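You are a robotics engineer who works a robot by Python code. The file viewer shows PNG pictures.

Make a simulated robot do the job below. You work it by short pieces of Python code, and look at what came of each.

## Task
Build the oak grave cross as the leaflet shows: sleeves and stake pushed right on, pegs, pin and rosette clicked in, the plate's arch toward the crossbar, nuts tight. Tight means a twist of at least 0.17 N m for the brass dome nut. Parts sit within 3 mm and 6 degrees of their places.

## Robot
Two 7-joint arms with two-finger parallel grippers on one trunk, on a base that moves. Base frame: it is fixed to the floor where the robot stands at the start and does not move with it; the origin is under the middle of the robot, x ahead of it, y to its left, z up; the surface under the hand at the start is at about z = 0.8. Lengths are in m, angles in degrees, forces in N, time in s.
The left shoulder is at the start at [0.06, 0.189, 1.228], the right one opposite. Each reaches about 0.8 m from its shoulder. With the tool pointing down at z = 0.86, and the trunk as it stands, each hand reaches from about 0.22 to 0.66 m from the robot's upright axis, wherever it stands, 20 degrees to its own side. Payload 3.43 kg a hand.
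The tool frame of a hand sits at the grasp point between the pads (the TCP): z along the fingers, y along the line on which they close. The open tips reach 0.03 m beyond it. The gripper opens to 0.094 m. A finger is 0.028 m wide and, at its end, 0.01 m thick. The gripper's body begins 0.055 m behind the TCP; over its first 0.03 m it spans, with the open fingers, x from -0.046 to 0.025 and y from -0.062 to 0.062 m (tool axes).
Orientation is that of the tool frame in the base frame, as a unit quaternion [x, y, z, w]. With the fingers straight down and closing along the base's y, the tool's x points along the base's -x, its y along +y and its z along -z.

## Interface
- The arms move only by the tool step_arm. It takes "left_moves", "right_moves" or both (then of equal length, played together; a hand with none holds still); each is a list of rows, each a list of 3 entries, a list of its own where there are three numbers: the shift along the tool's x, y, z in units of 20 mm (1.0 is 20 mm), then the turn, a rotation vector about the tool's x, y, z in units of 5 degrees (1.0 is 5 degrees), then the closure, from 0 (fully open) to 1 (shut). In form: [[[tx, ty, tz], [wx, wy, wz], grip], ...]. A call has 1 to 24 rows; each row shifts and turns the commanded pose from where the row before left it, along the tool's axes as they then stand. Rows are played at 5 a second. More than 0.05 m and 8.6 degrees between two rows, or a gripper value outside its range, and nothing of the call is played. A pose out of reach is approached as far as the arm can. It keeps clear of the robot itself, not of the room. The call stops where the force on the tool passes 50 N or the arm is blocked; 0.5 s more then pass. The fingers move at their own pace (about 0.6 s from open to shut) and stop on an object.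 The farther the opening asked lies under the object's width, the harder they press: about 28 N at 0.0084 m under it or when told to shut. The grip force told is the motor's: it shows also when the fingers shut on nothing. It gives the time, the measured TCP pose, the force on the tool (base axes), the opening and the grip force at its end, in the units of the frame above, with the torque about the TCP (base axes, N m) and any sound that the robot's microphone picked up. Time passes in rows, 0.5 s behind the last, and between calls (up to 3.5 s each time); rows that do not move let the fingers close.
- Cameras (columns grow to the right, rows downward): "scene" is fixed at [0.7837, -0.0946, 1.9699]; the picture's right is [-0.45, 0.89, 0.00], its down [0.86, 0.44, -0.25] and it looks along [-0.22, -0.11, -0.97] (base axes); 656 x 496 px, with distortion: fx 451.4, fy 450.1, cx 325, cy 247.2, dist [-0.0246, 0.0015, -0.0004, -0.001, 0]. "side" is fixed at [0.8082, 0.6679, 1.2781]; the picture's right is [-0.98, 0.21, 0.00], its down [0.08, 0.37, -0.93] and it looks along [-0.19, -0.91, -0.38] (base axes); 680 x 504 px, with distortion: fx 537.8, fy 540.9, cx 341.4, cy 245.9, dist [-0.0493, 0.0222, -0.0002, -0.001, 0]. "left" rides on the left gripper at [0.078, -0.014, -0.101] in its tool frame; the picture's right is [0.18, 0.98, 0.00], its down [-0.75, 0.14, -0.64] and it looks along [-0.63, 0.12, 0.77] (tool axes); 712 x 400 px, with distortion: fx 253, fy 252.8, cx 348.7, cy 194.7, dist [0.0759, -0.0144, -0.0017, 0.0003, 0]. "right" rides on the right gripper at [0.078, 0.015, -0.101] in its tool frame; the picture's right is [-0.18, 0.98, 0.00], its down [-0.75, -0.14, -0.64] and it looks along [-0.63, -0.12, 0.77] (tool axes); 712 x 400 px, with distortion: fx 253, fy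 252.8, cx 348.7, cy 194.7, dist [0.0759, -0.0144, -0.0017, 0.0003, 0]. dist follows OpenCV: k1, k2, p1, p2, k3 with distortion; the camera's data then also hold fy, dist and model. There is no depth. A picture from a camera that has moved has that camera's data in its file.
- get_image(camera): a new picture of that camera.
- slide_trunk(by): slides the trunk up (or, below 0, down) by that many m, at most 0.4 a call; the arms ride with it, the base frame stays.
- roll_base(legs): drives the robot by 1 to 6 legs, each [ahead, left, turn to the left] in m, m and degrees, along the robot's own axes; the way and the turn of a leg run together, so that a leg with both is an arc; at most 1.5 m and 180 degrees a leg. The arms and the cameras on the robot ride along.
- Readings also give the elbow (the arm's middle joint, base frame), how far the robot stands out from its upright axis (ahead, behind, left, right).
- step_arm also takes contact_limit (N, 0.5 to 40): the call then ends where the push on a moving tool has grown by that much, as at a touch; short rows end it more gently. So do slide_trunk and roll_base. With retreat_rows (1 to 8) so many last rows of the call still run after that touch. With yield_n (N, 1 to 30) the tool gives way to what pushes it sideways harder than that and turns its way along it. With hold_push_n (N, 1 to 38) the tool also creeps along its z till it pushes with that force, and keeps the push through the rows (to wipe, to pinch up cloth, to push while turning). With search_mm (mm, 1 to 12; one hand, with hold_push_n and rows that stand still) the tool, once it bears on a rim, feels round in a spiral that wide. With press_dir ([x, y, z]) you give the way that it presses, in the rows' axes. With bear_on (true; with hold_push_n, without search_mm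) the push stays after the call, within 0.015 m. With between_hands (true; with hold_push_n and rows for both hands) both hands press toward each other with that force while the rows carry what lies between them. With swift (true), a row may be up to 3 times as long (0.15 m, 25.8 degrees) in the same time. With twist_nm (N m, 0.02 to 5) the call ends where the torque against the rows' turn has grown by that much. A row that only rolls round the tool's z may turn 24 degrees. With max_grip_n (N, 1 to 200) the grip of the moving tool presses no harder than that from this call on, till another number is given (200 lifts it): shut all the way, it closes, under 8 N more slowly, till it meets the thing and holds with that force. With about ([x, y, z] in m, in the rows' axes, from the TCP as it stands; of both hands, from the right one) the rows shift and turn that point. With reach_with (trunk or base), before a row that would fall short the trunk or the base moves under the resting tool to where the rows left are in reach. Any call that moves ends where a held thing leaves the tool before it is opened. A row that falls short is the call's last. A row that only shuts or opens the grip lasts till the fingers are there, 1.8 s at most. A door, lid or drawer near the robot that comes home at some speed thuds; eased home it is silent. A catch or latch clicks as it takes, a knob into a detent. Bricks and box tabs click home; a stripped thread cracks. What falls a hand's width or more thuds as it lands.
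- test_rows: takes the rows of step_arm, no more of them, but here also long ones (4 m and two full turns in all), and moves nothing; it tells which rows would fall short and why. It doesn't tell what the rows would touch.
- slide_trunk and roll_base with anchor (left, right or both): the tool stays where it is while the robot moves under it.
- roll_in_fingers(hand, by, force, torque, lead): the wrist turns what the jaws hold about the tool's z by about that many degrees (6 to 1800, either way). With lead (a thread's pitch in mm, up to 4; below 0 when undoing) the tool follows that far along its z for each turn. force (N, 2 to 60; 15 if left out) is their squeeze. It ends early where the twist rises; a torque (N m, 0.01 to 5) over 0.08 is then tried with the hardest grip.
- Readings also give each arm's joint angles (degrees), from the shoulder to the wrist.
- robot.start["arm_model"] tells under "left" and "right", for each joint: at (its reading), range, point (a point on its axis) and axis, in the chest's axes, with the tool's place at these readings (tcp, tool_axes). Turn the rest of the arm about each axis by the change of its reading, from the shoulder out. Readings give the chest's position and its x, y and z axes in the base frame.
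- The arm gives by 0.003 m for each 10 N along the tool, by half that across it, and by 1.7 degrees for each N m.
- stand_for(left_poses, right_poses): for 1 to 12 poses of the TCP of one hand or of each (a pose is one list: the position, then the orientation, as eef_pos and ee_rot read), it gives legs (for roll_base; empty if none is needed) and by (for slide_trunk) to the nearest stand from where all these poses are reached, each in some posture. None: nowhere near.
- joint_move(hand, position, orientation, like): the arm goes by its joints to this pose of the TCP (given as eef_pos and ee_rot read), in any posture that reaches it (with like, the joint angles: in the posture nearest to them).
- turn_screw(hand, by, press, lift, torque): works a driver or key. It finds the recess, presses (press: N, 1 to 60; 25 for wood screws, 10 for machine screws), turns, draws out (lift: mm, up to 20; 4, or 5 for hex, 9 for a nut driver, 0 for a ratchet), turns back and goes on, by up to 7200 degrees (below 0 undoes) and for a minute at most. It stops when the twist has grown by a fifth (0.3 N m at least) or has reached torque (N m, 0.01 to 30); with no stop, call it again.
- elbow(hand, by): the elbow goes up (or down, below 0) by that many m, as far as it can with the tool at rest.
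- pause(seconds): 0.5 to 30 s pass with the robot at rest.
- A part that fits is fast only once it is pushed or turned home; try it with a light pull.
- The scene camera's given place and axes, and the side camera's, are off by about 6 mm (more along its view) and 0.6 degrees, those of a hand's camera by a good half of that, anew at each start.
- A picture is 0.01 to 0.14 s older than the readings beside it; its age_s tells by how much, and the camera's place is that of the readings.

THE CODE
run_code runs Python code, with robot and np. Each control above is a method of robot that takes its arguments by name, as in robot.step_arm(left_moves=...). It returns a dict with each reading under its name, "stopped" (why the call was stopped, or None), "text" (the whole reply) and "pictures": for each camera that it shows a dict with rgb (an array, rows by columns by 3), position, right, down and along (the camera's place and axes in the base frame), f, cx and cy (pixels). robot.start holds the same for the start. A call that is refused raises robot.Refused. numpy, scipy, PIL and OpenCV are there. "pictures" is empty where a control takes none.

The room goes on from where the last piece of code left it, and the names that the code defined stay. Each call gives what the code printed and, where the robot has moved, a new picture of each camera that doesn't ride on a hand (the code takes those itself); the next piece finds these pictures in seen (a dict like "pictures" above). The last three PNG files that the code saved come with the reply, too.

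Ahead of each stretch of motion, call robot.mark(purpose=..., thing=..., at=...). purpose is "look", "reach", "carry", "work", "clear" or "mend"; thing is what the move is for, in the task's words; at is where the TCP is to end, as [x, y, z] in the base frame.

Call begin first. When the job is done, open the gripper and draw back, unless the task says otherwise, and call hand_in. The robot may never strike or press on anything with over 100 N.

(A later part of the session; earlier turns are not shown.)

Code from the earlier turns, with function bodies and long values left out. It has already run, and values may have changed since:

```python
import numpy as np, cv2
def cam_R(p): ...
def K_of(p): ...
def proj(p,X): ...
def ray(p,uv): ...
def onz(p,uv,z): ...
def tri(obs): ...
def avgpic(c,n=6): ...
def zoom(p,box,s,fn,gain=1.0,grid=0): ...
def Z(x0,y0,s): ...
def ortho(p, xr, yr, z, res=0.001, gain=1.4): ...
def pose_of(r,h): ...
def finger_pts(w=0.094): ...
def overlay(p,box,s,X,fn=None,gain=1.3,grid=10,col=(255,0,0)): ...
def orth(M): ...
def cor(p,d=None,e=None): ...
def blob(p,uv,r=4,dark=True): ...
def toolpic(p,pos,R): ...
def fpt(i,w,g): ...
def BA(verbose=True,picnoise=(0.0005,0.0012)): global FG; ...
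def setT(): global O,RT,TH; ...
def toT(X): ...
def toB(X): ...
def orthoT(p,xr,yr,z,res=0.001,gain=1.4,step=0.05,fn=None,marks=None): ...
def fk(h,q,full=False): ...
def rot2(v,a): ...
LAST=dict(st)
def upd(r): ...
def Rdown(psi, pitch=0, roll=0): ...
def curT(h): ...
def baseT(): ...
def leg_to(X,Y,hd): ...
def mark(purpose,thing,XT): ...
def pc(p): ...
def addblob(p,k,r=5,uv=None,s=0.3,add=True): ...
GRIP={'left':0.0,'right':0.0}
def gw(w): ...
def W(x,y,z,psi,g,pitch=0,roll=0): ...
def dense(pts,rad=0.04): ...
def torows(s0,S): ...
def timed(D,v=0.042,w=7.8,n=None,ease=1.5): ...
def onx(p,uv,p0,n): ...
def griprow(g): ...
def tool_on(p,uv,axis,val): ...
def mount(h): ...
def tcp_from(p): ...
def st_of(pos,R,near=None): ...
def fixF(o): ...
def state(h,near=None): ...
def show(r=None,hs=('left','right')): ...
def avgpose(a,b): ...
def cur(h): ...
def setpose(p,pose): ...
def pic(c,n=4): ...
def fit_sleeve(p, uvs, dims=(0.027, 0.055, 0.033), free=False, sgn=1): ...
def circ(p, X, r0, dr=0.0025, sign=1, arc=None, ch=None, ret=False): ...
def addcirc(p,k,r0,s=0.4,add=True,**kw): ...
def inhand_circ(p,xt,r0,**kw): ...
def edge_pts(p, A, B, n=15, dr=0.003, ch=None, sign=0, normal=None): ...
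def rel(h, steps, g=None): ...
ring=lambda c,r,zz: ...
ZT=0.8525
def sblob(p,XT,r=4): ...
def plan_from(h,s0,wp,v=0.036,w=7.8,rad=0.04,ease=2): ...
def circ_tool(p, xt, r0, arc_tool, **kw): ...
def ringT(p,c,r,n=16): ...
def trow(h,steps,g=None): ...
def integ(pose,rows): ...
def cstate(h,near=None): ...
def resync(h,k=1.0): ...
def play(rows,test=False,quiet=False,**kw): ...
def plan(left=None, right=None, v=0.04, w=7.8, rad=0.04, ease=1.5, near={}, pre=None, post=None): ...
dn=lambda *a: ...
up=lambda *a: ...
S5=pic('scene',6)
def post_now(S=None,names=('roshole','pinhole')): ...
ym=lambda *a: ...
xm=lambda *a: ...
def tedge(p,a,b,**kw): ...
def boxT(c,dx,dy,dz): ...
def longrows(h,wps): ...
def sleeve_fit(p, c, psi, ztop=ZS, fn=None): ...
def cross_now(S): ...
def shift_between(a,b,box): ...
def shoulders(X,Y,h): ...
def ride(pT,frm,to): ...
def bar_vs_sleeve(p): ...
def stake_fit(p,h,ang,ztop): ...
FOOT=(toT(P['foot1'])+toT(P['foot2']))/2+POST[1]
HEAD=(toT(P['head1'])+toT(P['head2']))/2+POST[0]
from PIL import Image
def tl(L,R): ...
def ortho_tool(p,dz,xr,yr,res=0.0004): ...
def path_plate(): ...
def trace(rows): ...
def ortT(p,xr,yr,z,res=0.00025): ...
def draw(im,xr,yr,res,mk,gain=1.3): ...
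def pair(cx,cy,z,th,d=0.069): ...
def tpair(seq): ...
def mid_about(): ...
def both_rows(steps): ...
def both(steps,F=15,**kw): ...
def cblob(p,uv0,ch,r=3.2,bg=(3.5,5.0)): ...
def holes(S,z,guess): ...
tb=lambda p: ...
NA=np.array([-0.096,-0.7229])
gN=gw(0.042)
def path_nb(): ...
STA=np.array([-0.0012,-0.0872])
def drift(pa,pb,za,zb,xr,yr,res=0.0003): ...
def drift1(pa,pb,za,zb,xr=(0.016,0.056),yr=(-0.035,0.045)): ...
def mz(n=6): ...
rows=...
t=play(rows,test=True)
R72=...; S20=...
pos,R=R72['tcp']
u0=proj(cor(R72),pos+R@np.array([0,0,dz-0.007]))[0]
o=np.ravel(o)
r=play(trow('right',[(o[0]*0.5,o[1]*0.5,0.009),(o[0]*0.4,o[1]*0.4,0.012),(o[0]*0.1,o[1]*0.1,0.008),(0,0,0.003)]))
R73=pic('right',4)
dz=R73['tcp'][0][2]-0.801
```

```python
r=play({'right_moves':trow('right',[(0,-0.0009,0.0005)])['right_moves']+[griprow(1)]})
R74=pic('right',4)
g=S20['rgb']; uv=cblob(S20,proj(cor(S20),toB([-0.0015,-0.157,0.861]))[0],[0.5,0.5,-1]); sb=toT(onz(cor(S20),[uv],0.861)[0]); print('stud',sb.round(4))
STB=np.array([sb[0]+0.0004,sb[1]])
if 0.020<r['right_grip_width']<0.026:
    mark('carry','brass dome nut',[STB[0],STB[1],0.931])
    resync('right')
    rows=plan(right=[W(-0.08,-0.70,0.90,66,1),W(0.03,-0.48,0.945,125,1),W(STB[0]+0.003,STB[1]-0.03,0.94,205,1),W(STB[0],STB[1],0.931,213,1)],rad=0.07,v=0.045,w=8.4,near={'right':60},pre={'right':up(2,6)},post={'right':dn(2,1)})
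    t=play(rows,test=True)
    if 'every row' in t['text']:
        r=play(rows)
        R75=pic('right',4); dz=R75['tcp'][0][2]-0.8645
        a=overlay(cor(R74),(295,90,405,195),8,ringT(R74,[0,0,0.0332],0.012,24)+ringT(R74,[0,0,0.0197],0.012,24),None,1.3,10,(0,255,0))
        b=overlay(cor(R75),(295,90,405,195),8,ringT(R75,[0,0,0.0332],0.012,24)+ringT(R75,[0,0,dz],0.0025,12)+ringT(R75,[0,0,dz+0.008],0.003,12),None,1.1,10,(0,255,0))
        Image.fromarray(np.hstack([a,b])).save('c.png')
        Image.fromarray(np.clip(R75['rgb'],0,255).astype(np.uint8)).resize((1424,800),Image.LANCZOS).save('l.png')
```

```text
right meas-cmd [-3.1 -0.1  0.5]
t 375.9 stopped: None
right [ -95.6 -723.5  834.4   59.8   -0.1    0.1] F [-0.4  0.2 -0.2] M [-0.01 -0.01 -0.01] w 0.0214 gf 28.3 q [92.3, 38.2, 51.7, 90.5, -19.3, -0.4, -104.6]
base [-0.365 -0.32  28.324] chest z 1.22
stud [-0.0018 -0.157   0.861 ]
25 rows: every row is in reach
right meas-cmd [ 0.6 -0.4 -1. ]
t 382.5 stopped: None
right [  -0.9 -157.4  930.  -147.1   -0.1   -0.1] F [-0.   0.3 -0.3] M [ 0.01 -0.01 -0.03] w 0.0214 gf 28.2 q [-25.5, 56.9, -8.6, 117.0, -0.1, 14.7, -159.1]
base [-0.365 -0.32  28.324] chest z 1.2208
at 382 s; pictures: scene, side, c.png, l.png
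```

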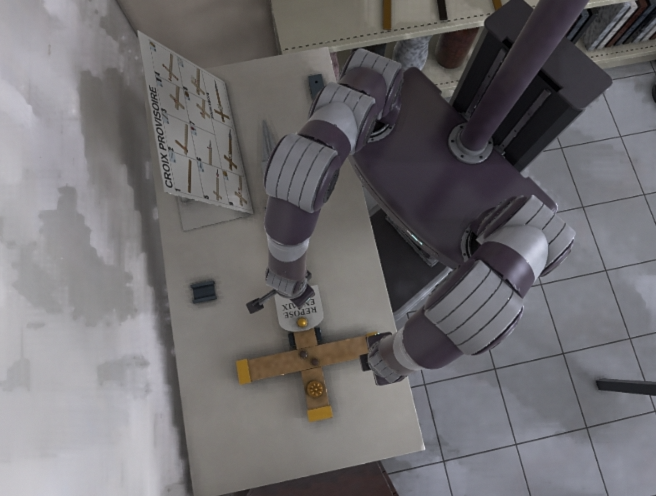

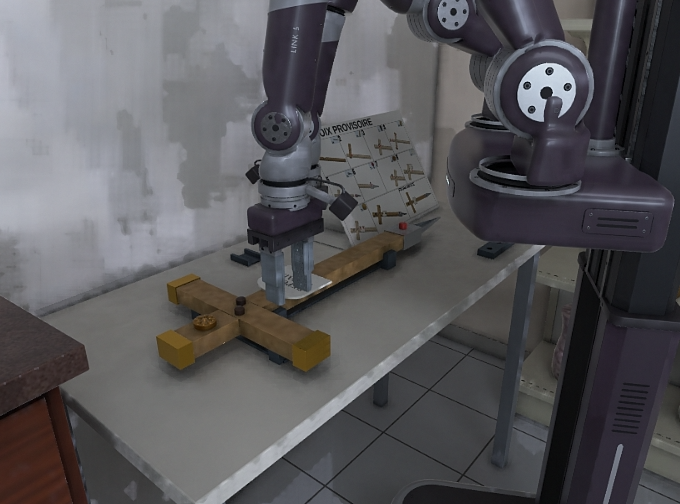

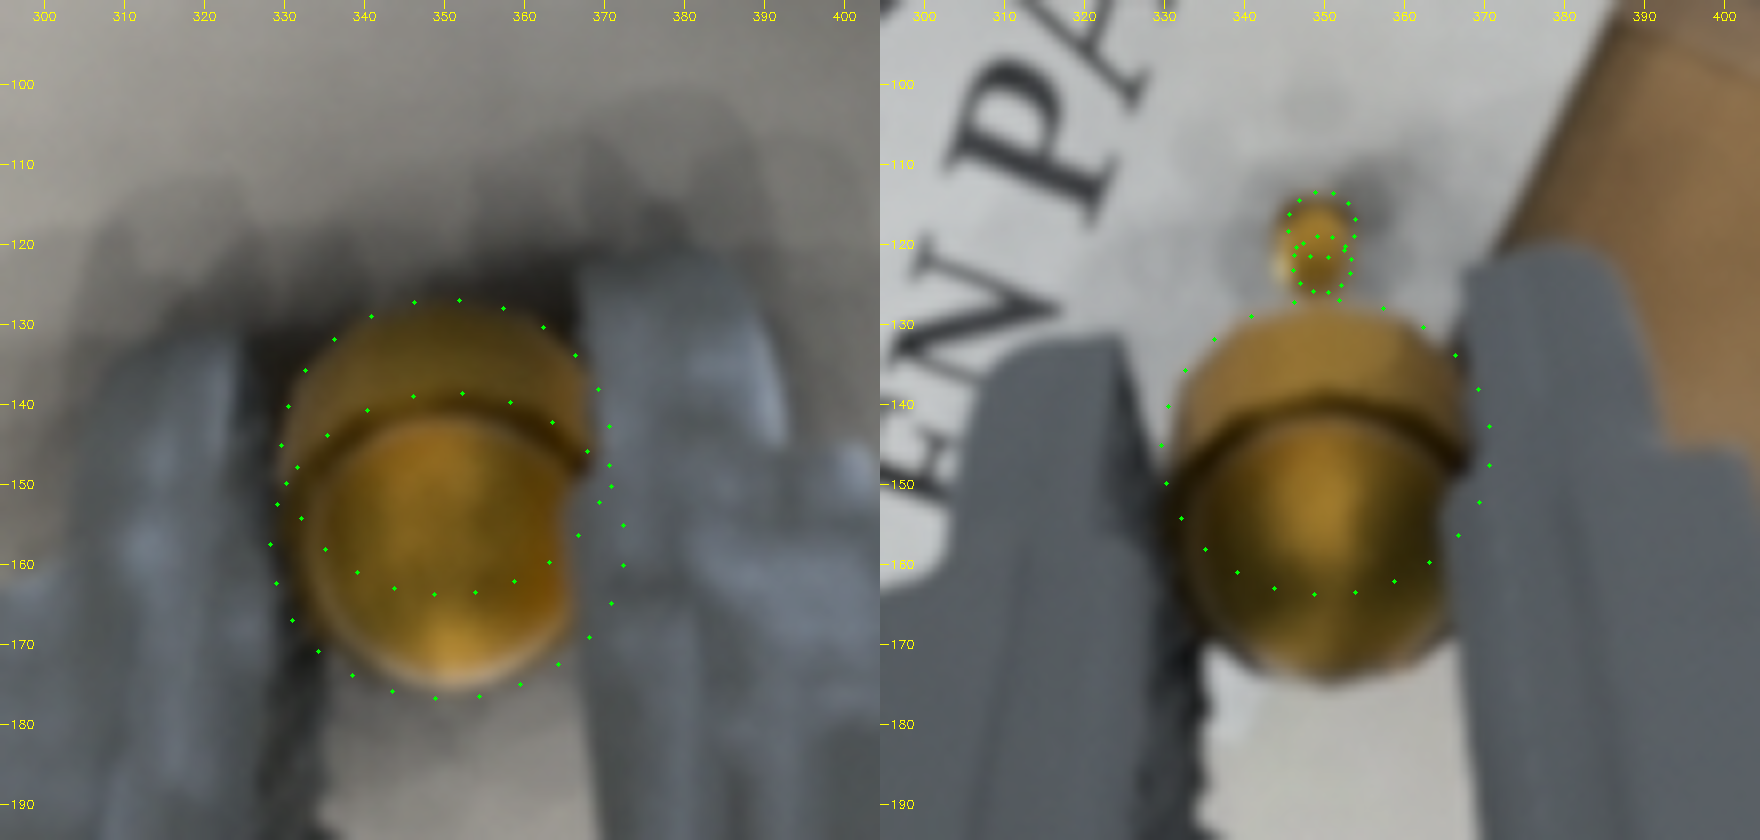

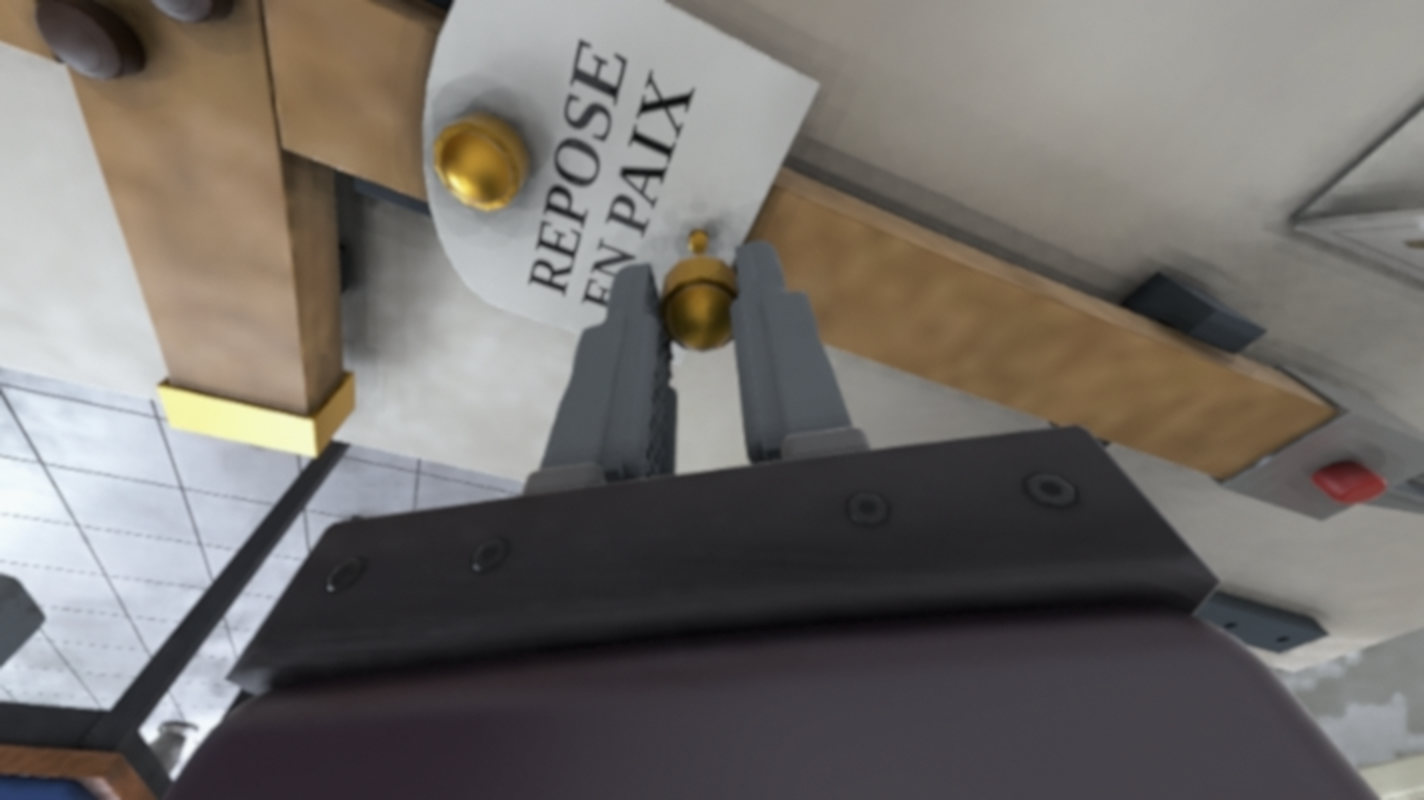

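```python
mark('carry','brass dome nut',[STB[0],STB[1],0.897])
r=play(trow('right',[(-0.0002,-0.0003,0.009),(-0.0001,-0.0002,0.011),(0,0,0.006),(0,0,0.002),(0,0,0.001)]))
R76=pic('right',4); za=R75['tcp'][0][2]-0.8565+0.0005
REG=dict(xr=(0.018,0.055),yr=(-0.045,0.008))
d,zz,cc=drift1(R75,R76,za,za-0.029,**REG); print((d*1e3).round(2),zz,cc)
_,_,_,A,B=drift(R75,R76,za,zz,REG['xr'],REG['yr'])
Image.fromarray(np.hstack([A,B]).clip(0,255).astype(np.uint8)).resize((A.shape[1]*6,A.shape[0]*3)).save('c.png')
```

```text
right meas-cmd [ 1.6 -0.6 -0.8]
t 383.7 stopped: None
right [  -0.2 -157.5  901.  -147.1   -0.2   -0.1] F [0.  0.4 0.4] M [-0.   -0.02  0.01] w 0.0214 gf 27.9 q [-25.4, 61.9, -7.0, 114.0, -0.1, 11.3, -159.0]
base [-0.365 -0.32  28.324] chest z 1.2274
[ 0.49 -0.42] 0.04527388145161679 0.9701740631559059
at 384 s; pictures: scene, side, c.png
```

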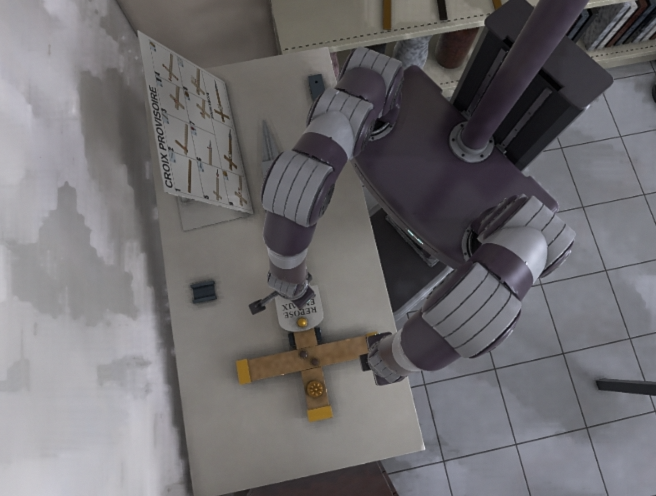

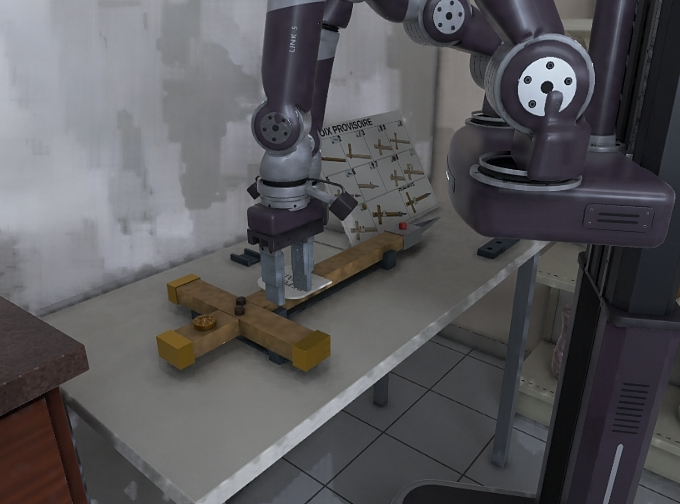

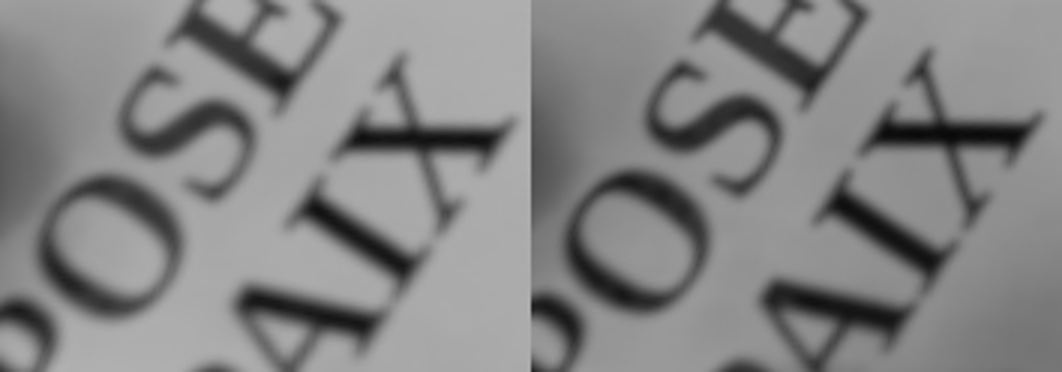

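```python
mark('work','brass dome nut',[STB[0],STB[1],0.894])
r=play(trow('right',[(0,-0.0007,0.0012)]+[(0,0,0.0012)]*8),contact_limit=3.5)
R77=pic('right',4); d,zz,cc=drift1(R75,R77,za,R77['tcp'][0][2]-0.8565,**REG); print((d*1e3).round(2),zz,cc)
overlay(cor(R77),(295,90,405,195),8,ringT(R77,[0,0,0.0332],0.012,24),'c.png',1.2,10,(0,255,0));
```

```text
t 385.5 stopped: stopped in row 7 (right hand): the force on the tool changed by as much as was asked; the commanded pose now lies on the row's line, as far along as the tool got
   ["stopped in row 7 (right hand): the force on the tool changed by as much as was asked; the commanded pose now lies on the row's line, as far along as the tool got"]
right [  -0.4 -156.5  892.8 -147.1   -0.2   -0.1] F [-0.6  0.6  0.8] M [ 0.01  0.02 -0.01] w 0.0214 gf 28.3 q [-25.6, 63.1, -6.7, 113.0, 0.0, 10.8, -159.1]
base [-0.365 -0.321 28.324] chest z 1.2274
[0.46 0.68] 0.03791510285029276 0.9523733011097031
at 386 s; pictures: scene, side, c.png
```

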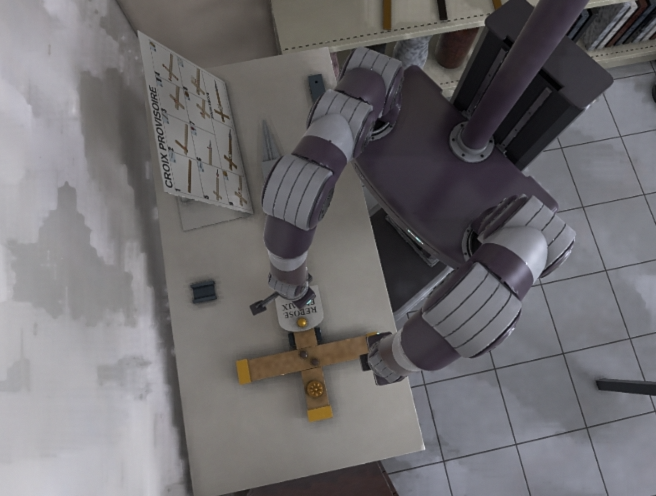

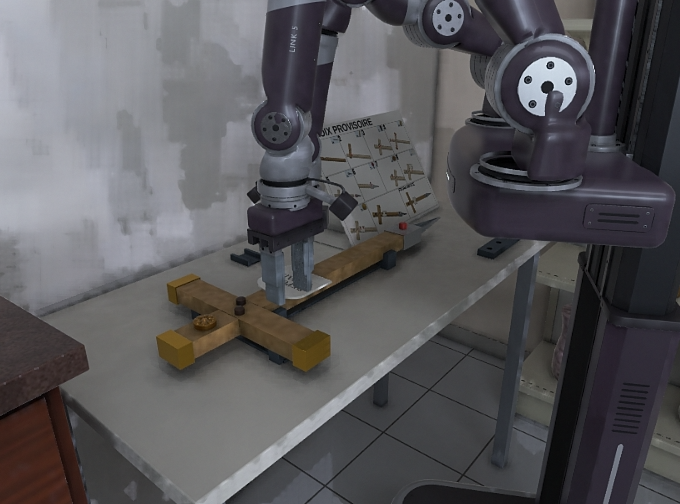

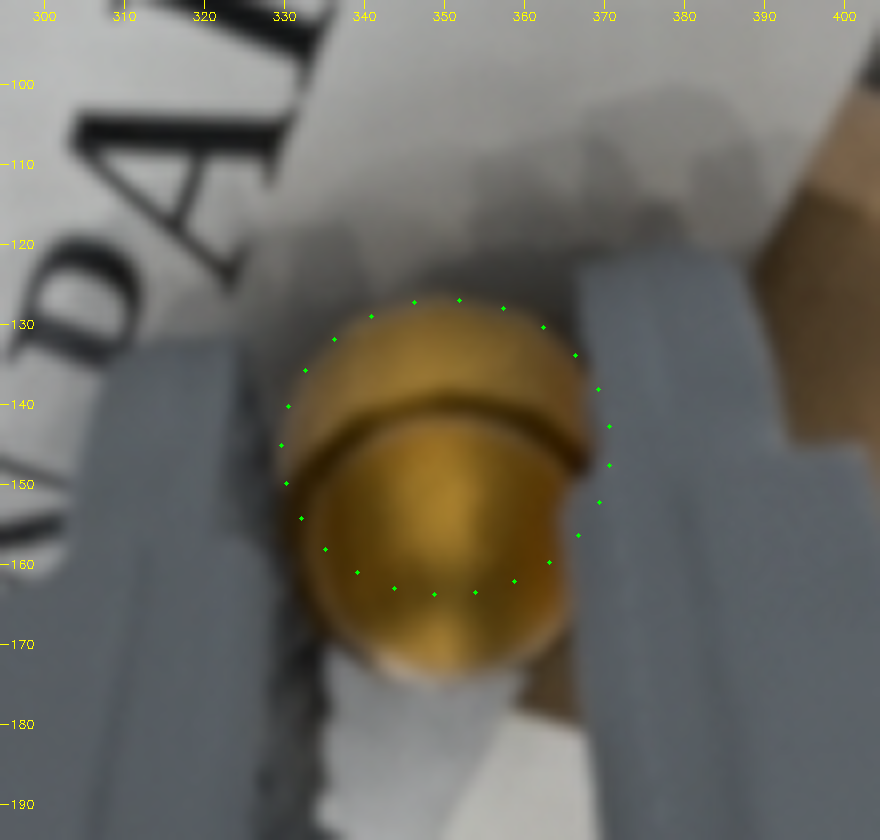

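```python
mark('work','brass dome nut',[STB[0],STB[1],0.890])
SW=[12]+[21]*14+[12]
rows=trow('right',[(0,0,0,0)]+[(0,0,0,a) for a in SW])
print(sum(SW),robot.test_rows(**rows)['text'])
r=play(rows,hold_push_n=2.5,twist_nm=0.12)
R78=pic('right',4)
overlay(cor(R78),(295,90,405,195),8,ringT(R78,[0,0,0.0332],0.012,24),'c.png',1.2,10,(0,255,0));
```

```text
318 every row is in reach
t 389.4 stopped: None
right [  -1.4 -156.5  892.  -105.3   -0.2    0.4] F [ 0.2 -1.3  2.4] M [0.01 0.03 0.01] w 0.0214 gf 28.1 q [-25.5, 58.1, 3.4, 107.3, 0.8, 11.5, 158.3]
base [-0.365 -0.32  28.324] chest z 1.2274
at 389 s; pictures: scene, side, c.png
```

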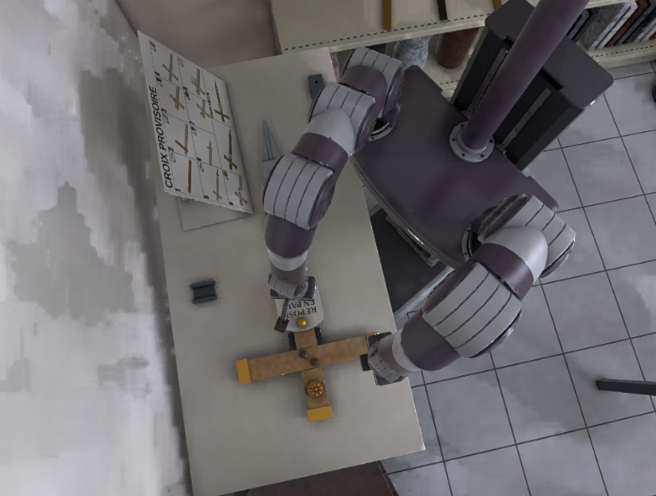

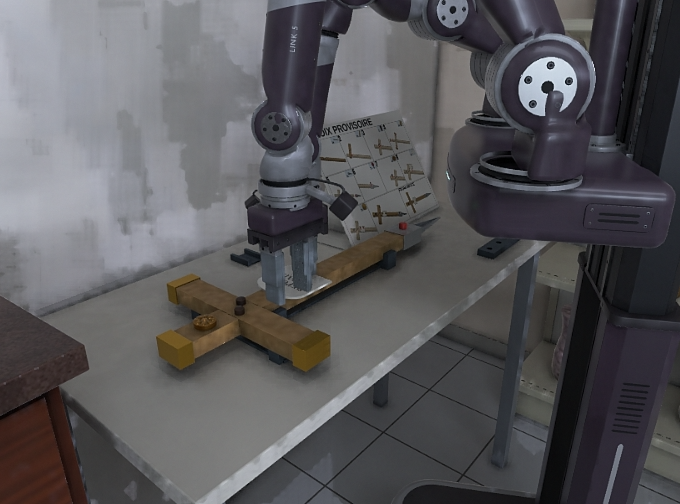

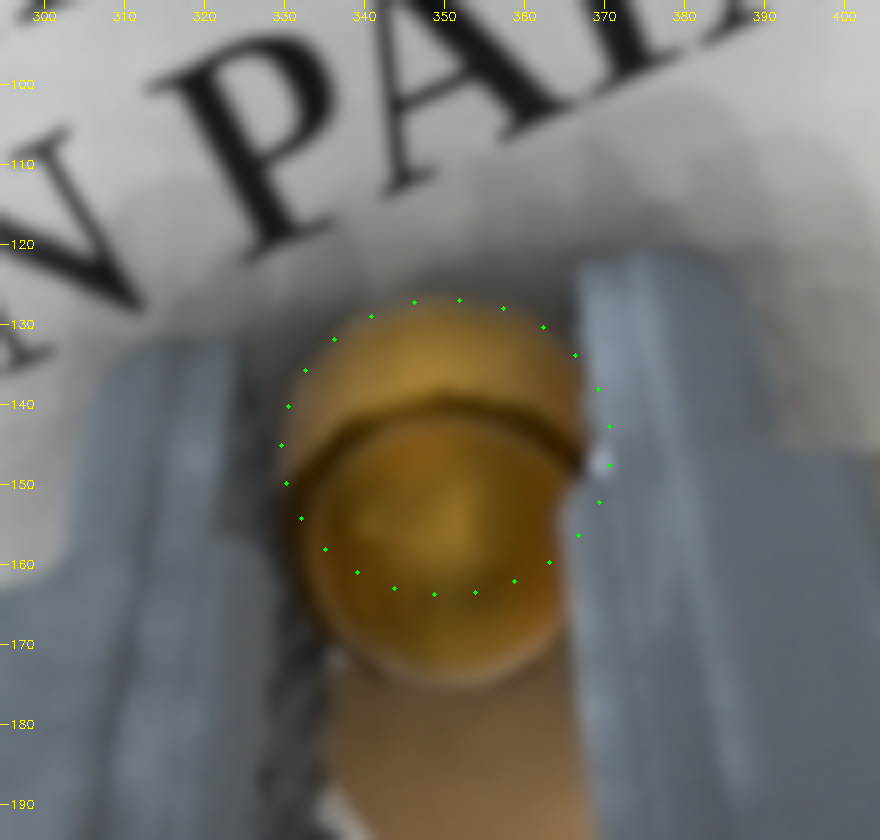

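```python
gO=gw(0.036)
def back(deg,relax=0.0):
    n=int(np.ceil((deg-24)/23)); st_=[12]+[(deg-24)/n]*n+[12]
    rows=([trow('right',[(0,0,-relax)],1)['right_moves'][0]] if relax else [])+[griprow(gO)]+trow('right',[(0,0,0,-a) for a in st_],gO)['right_moves']+[griprow(gO),griprow(1)]
    r=play({'right_moves':rows},quiet=True); print('back',r['time'],r['stopped'],r['right_grip_width'],r['right_wrist_force'],r['right_ft_torque'],r['right_joint angles'][-1]); return r
def fwd(deg,step=21,tw=0.12):
    n=int(np.ceil((deg-step)/step)); st_=[step/2]+[(deg-step)/n]*n+[step/2]
    r=play(trow('right',[(0,0,a/360*0.001,a) for a in st_],1),quiet=True,twist_nm=tw)
    print('fwd',r['time'],r['stopped'],r['right_grip_width'],state('right')[:4].round(4),r['right_wrist_force'],r['right_ft_torque'],r['right_joint angles'][-1],'heard' in r['text']); return r
TOT=318
for k in range(2):
    r=back(300,0.0007 if k==0 else 0)
    if r['stopped'] or not 0.020<r['right_grip_width']<0.025: break
    r=fwd(300)
    if r['stopped']: break
    TOT+=300
R79=pic('right',4)
def plate_depth(pa,pb,za,guess): return drift1(pa,pb,za,guess,xr=(0.017,0.045),yr=(-0.03,0.03))
print(TOT,plate_depth(R78,R79,0.037,0.0355))
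overlay(cor(R79),(295,90,405,195),8,ringT(R79,[0,0,0.0332],0.012,24),'c.png',1.2,10,(0,255,0));
```

```text
back 393.7 None 0.0225 [0.0, -0.9, -0.9] [-0.02, -0.01, 0.02] -140.2
fwd 397.5 None 0.0225 [  -0.0009   -0.1568    0.8915 -105.361 ] [-4.4, 0.1, 3.3] [-0.08, 0.05, 0.01] 159.2 False
back 402.4 None 0.023 [-1.7, -0.7, 0.7] [-0.04, -0.01, 0.03] -140.4
fwd 406.0 None 0.0232 [  -0.0018   -0.1567    0.8904 -105.1892] [-0.7, 0.8, 2.7] [-0.03, -0.02, 0.02] 158.0 False
918 (array([0.00034996, 0.00006112]), np.float32(0.034978844), 0.995157669957321)
at 406 s; pictures: scene, side, c.png
```

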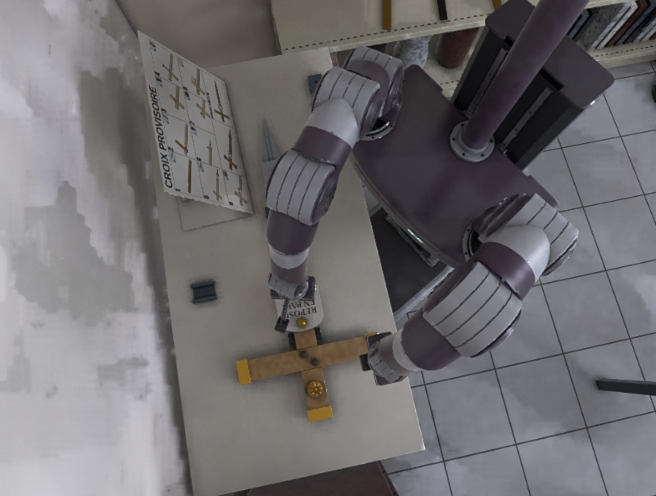

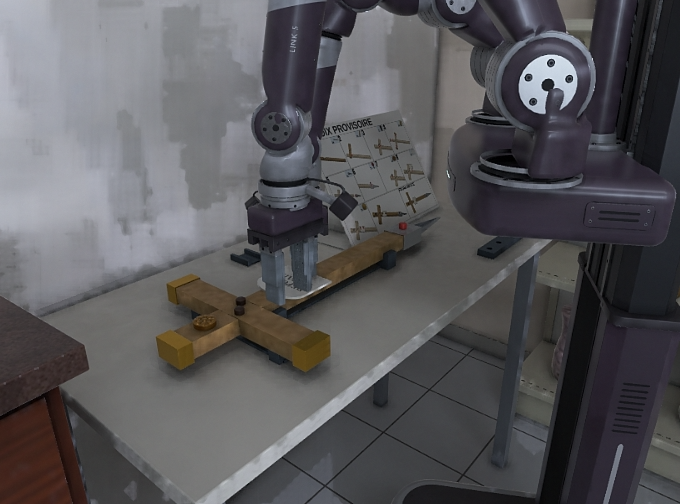

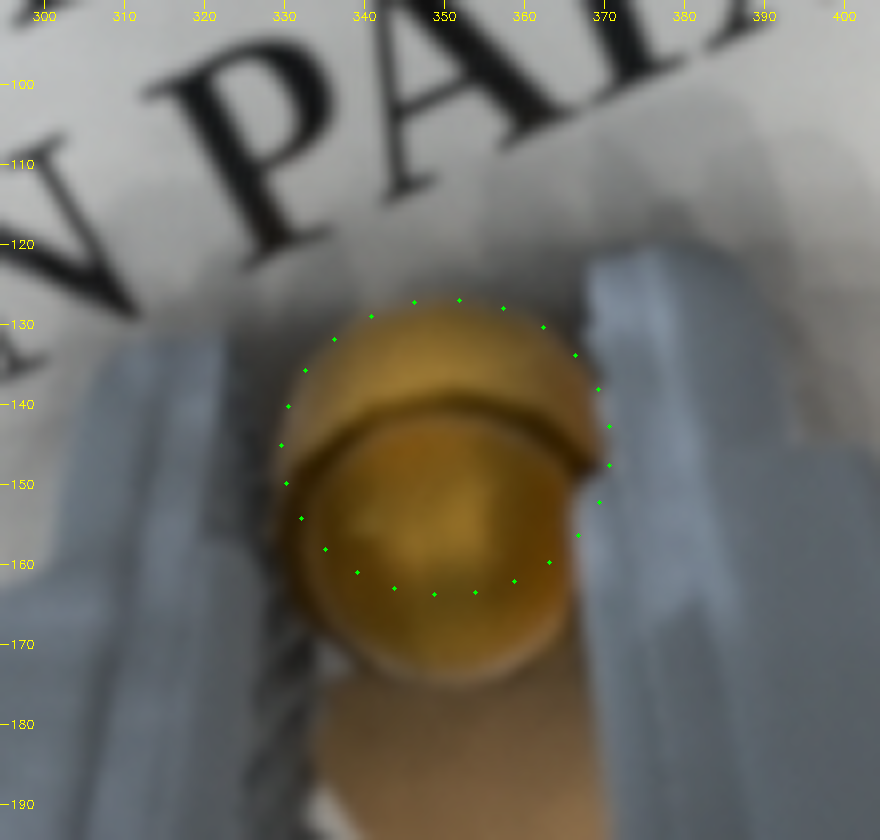

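```python
r=back(300,0.0007); r=fwd(300); TOT+=300
if not r['stopped']:
    R80=pic('right',4); print(TOT,plate_depth(R78,R80,0.037,0.0343))
    r=back(288,float(np.clip(r['right_wrist_force'][2]*0.0003,0,0.001)))
    q0=r['right_joint angles'][-1]
    r=fwd(276,step=12,tw=0.12); print('turned',r['right_joint angles'][-1]-q0); TOT+=r['right_joint angles'][-1]-q0
R81=pic('right',4)
overlay(cor(R81),(295,90,405,195),8,ringT(R81,[0,0,0.0332],0.012,24),'c.png',1.2,10,(0,255,0)); print(TOT)
```

```text
back 410.3 None 0.0214 [0.0, -0.3, 0.9] [0.01, 0.01, 0.01] -140.9
fwd 412.9 stopped in row 11 (right hand): the torque grew by the amount asked; the commanded pose is now the measured one 0.0216 [-0.0004 -0.1562  0.8899 16.8989] [0.3, 0.6, 0.2] [0.08, -0.05, -0.15] 36.5 False
1218
at 413 s; pictures: scene, side, c.png
```

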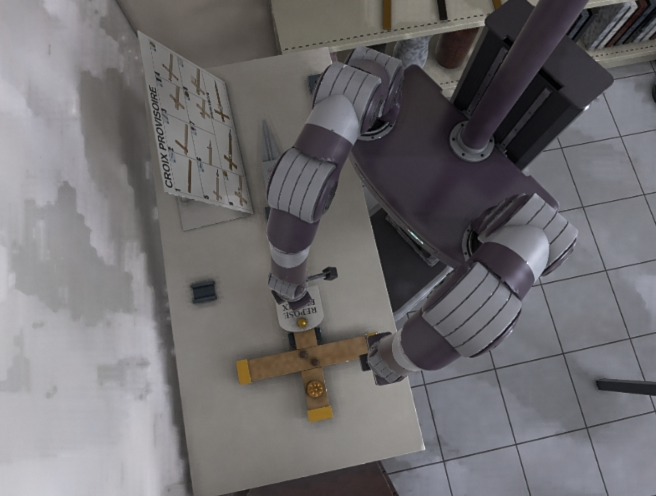

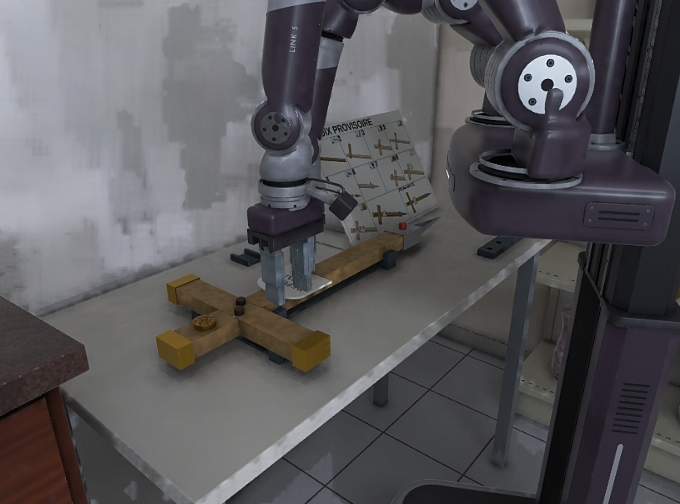

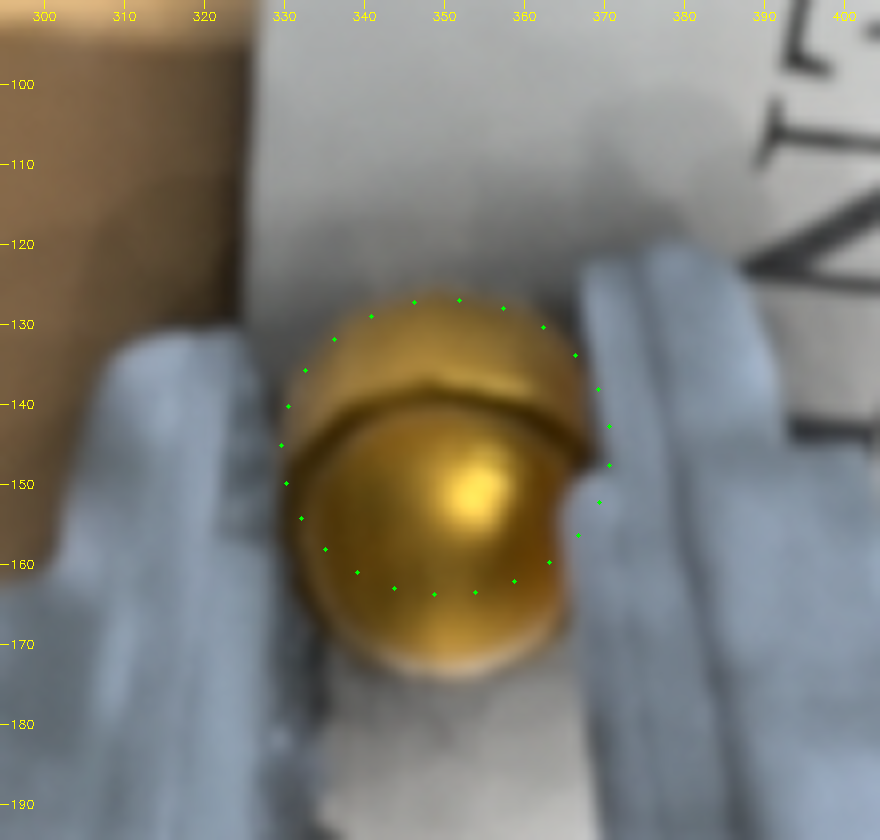

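```python
for i in range(10):
    m=LAST['right_ft_torque'][2]
    a=1.5 if m<0.12 else 1.0
    r=play(trow('right',[(0,0,0,a)],1),quiet=True)
    print(i,a,state('right')[3].round(1),r['right_grip_width'],r['right_ft_torque'],r['right_wrist_force'],[l for l in r['text'].split('\n') if 'heard' in l])
    if r['right_ft_torque'][2]>=0.24 or 'heard' in r['text']: break
R82=pic('right',4)
overlay(cor(R82),(295,90,405,195),8,ringT(R82,[0,0,0.0332],0.012,24),'c.png',1.2,10,(0,255,0));
```

```text
0 1.5 16.3 0.0216 [-0.08, 0.02, 0.21] [1.1, -2.3, -0.3] []
1 1.0 15.3 0.0216 [-0.04, -0.09, 0.28] [0.8, -2.4, -0.1] []
at 414 s; pictures: scene, side, c.png
```

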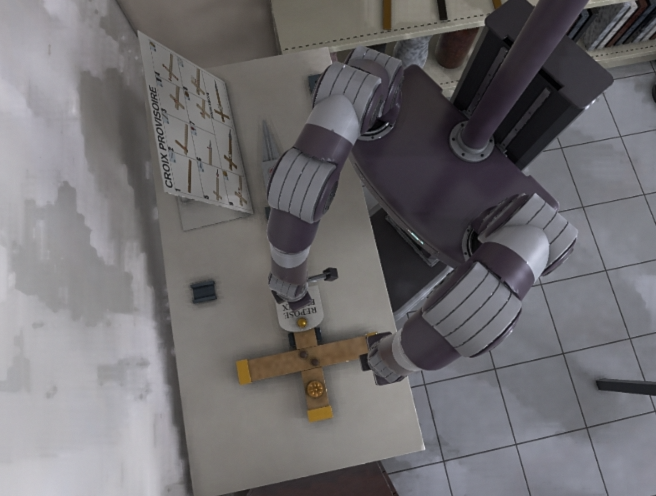

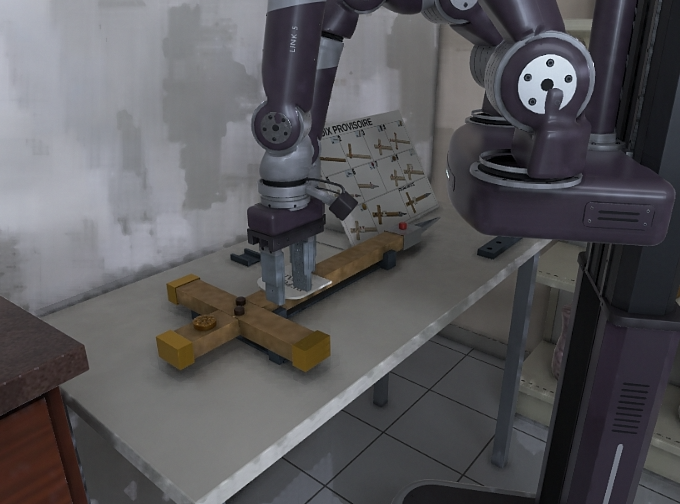

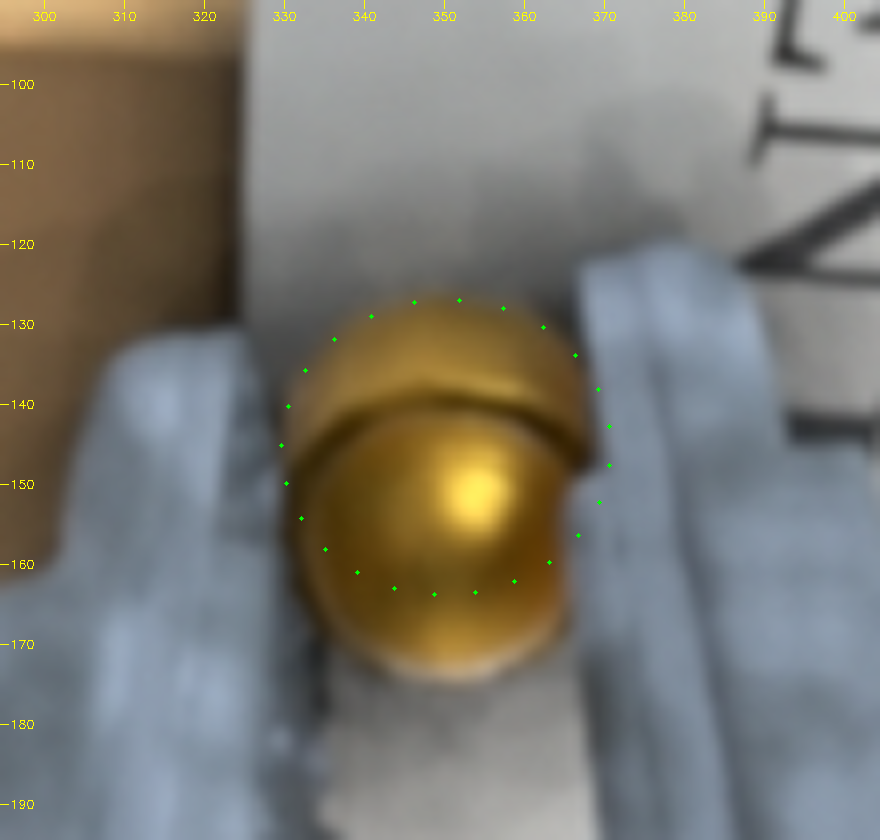

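```python
S21=pic('scene',16); D21=pic('side',16); L32=pic('left',6)
ims=[]
for nm in ('S4','S5','S6','S7','S12','S21'):
    p_=globals()[nm]
    ims.append(draw(ortT(p_,(-0.2,0.2),(-0.06,0.17),0.854,0.0007),(-0.2,0.2),(-0.06,0.17),0.0007,[]))
Image.fromarray(np.vstack([np.hstack(ims[:3]),np.hstack(ims[3:])])).save('l.png')
Image.fromarray(np.clip(L32['rgb'],0,255).astype(np.uint8)).resize((1424,800),Image.LANCZOS).save('c.png')
print(HEAD,FOOT)
```

```text
[-0.00183935  0.13529133  0.85235988] [-0.00067931 -0.52119632  0.85244602]
at 414 s; pictures: l.png, c.png
```

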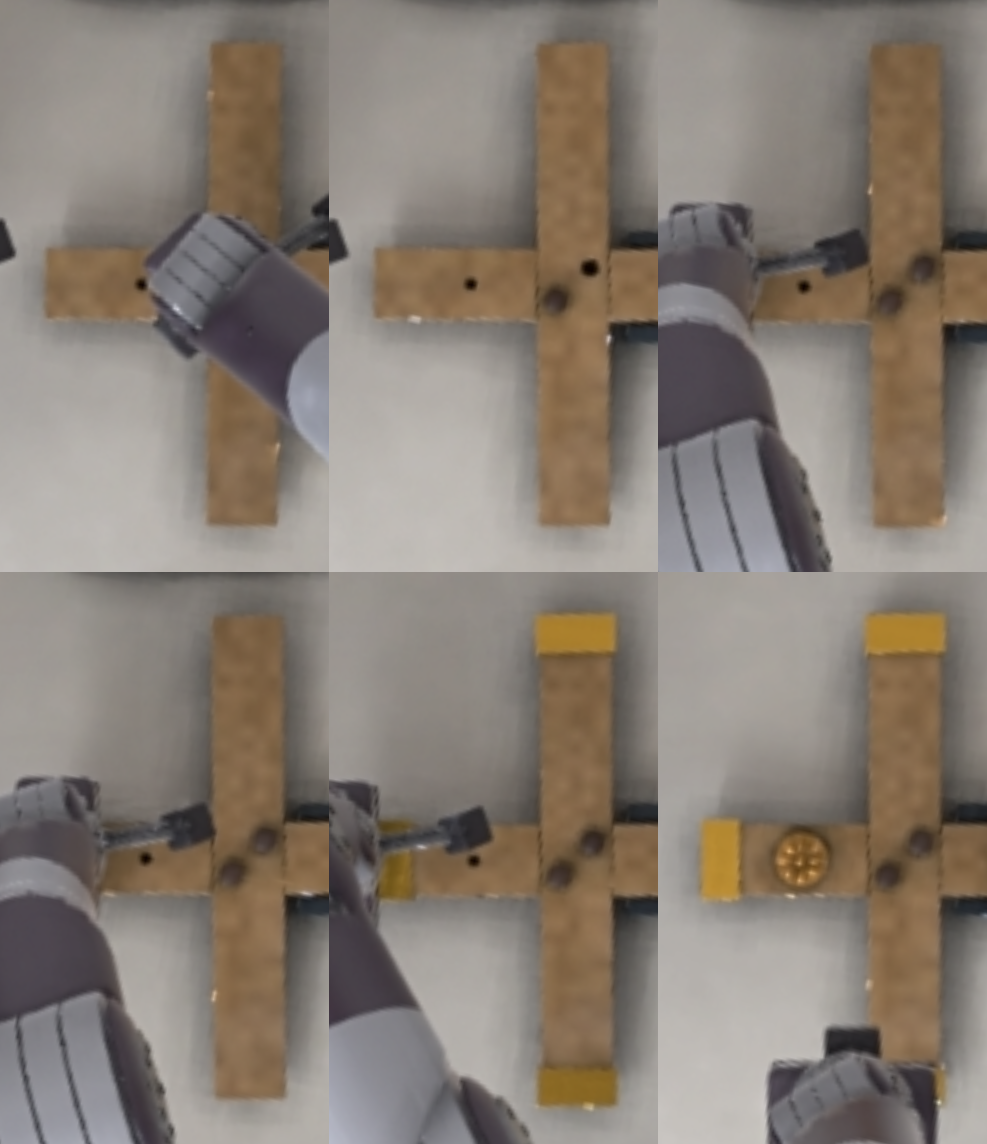

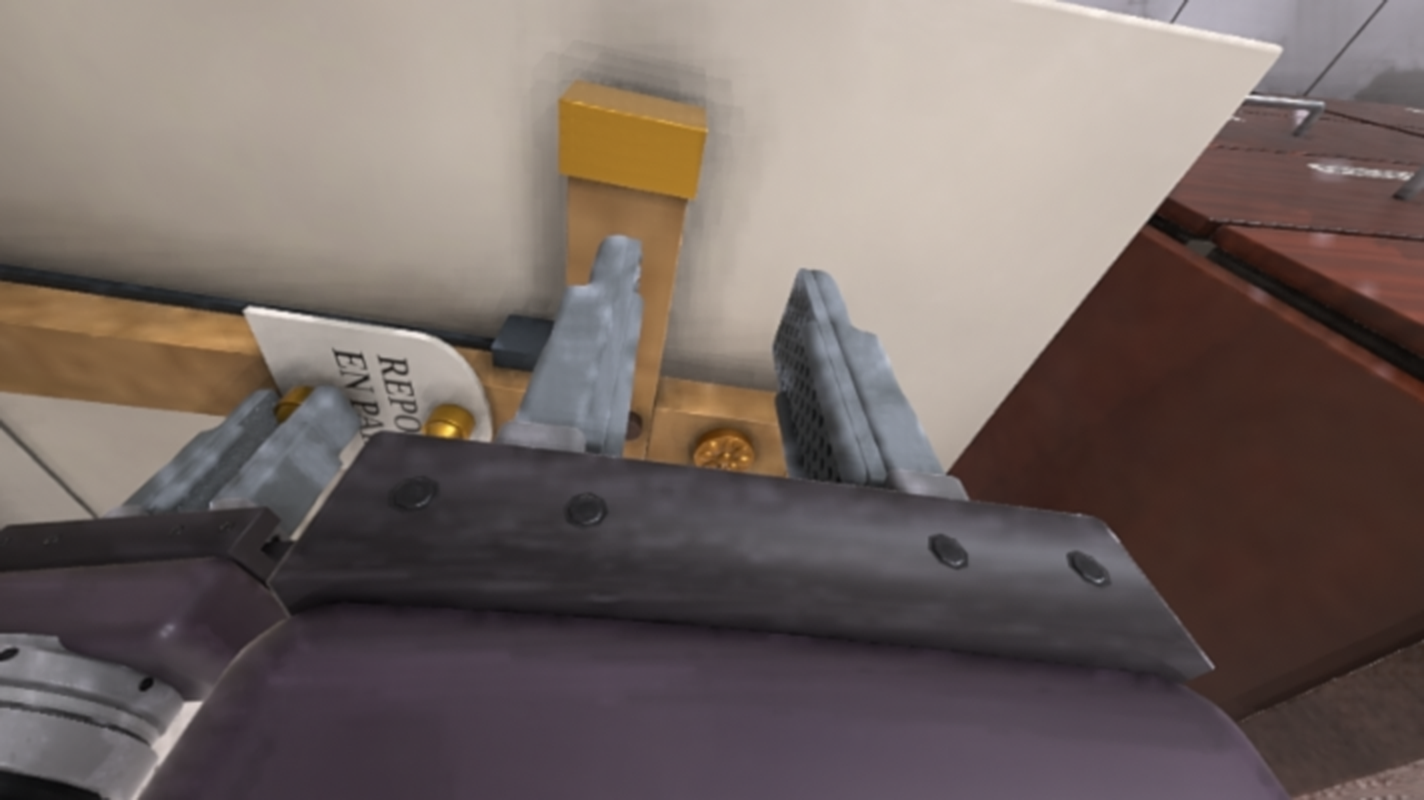

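```python
def eX(p,X,y0,y1,z,ch=[1,0,-1],dr=0.005):
    o,e=edge_pts(p,toB([X,y0,z]),toB([X,y1,z]),n=40,dr=dr,ch=ch); return X-o.mean()
def eY(p,Y,x0,x1,z,ch=[1,0,-1],dr=0.005):
    o,e=edge_pts(p,toB([x0,Y,z]),toB([x1,Y,z]),n=40,dr=dr,ch=ch); return Y+o.mean()
def peg(p,XT):
    q=cor(p); uv=cblob(p,proj(q,toB(XT))[0],[-1,-0.6,1],r=5,bg=(5.3,7)); return toT(onz(q,[uv],XT[2])[0])
def ref(p):
    # post centre line (X) beside the lap, crossbar centre line (Y)
    x=(eX(p,0.023,0.03,0.048,ZT)+eX(p,-0.026,0.03,0.048,ZT))/2
    y=(eY(p,0.022,0.05,0.13,ZT)+eY(p,-0.027,0.05,0.13,ZT))/2
    return x,y
x,y=ref(S5); print('bare',np.round([x,y],4),'far',round(eX(S5,0.169,-0.018,0.018,ZT)-x,4),'near',round(x-eX(S5,-0.168,-0.018,0.018,ZT),4),'head',round(eY(S5,0.138,-0.018,0.018,ZT)-y,4))
for nm in ('S12','S14','S21'):
    p_=globals()[nm]; x,y=ref(p_); zs=0.855
    print(nm,np.round([x,y],4),'far',round(eX(p_,0.171,-0.02,0.018,zs)-x,4),'near',round(x-eX(p_,-0.173,-0.02,0.018,zs),4) if nm!='S21' else None,'head',round(eY(p_,0.138,-0.02,0.018,zs)-y,4),
      'mouths',round(eX(p_,0.143,-0.02,0.018,zs)-x,4),round(x-eX(p_,-0.146,-0.02,0.018,zs),4) if nm!='S21' else None,round(eY(p_,0.111,-0.02,0.018,zs)-y,4))
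# near sleeve in the left hand's pictures: against the post's near edge
for nm in ('L31','L32'):
    p_=globals()[nm]; xs=eX(p_,-0.173,-0.02,0.018,0.855,ch=None); xm=eX(p_,-0.146,-0.02,0.018,0.855,ch=None); xp=eX(p_,-0.026,0.045,0.085,ZT,ch=None,dr=0.003); print(nm,round(xs,4),round(xm,4),round(xp,4),round(xp+0.0247-xs,4))
x=(eX(D21,0.023,0.03,0.048,ZT))
zoom(D21,(150,265,340,380),8,'z1.png',gain=1.3);
```

```text
bare [ 0.0009 -0.0004] far 0.1692 near 0.1692 head 0.1393
S12 [-0.0018 -0.0028] far 0.1722 near 0.172 head 0.1368 mouths 0.1458 0.1459 0.1161
S14 [-0.0014 -0.0033] far 0.1719 near 0.1718 head 0.1423 mouths 0.1456 0.1462 0.1164
S21 [-0.0014 -0.0026] far 0.1719 near None head 0.1422 mouths 0.1456 None 0.1163
L31 -0.1735 -0.1478 -0.0255 0.1727
L32 -0.1726 -0.147 -0.0247 0.1726
at 414 s; pictures: z1.png
```

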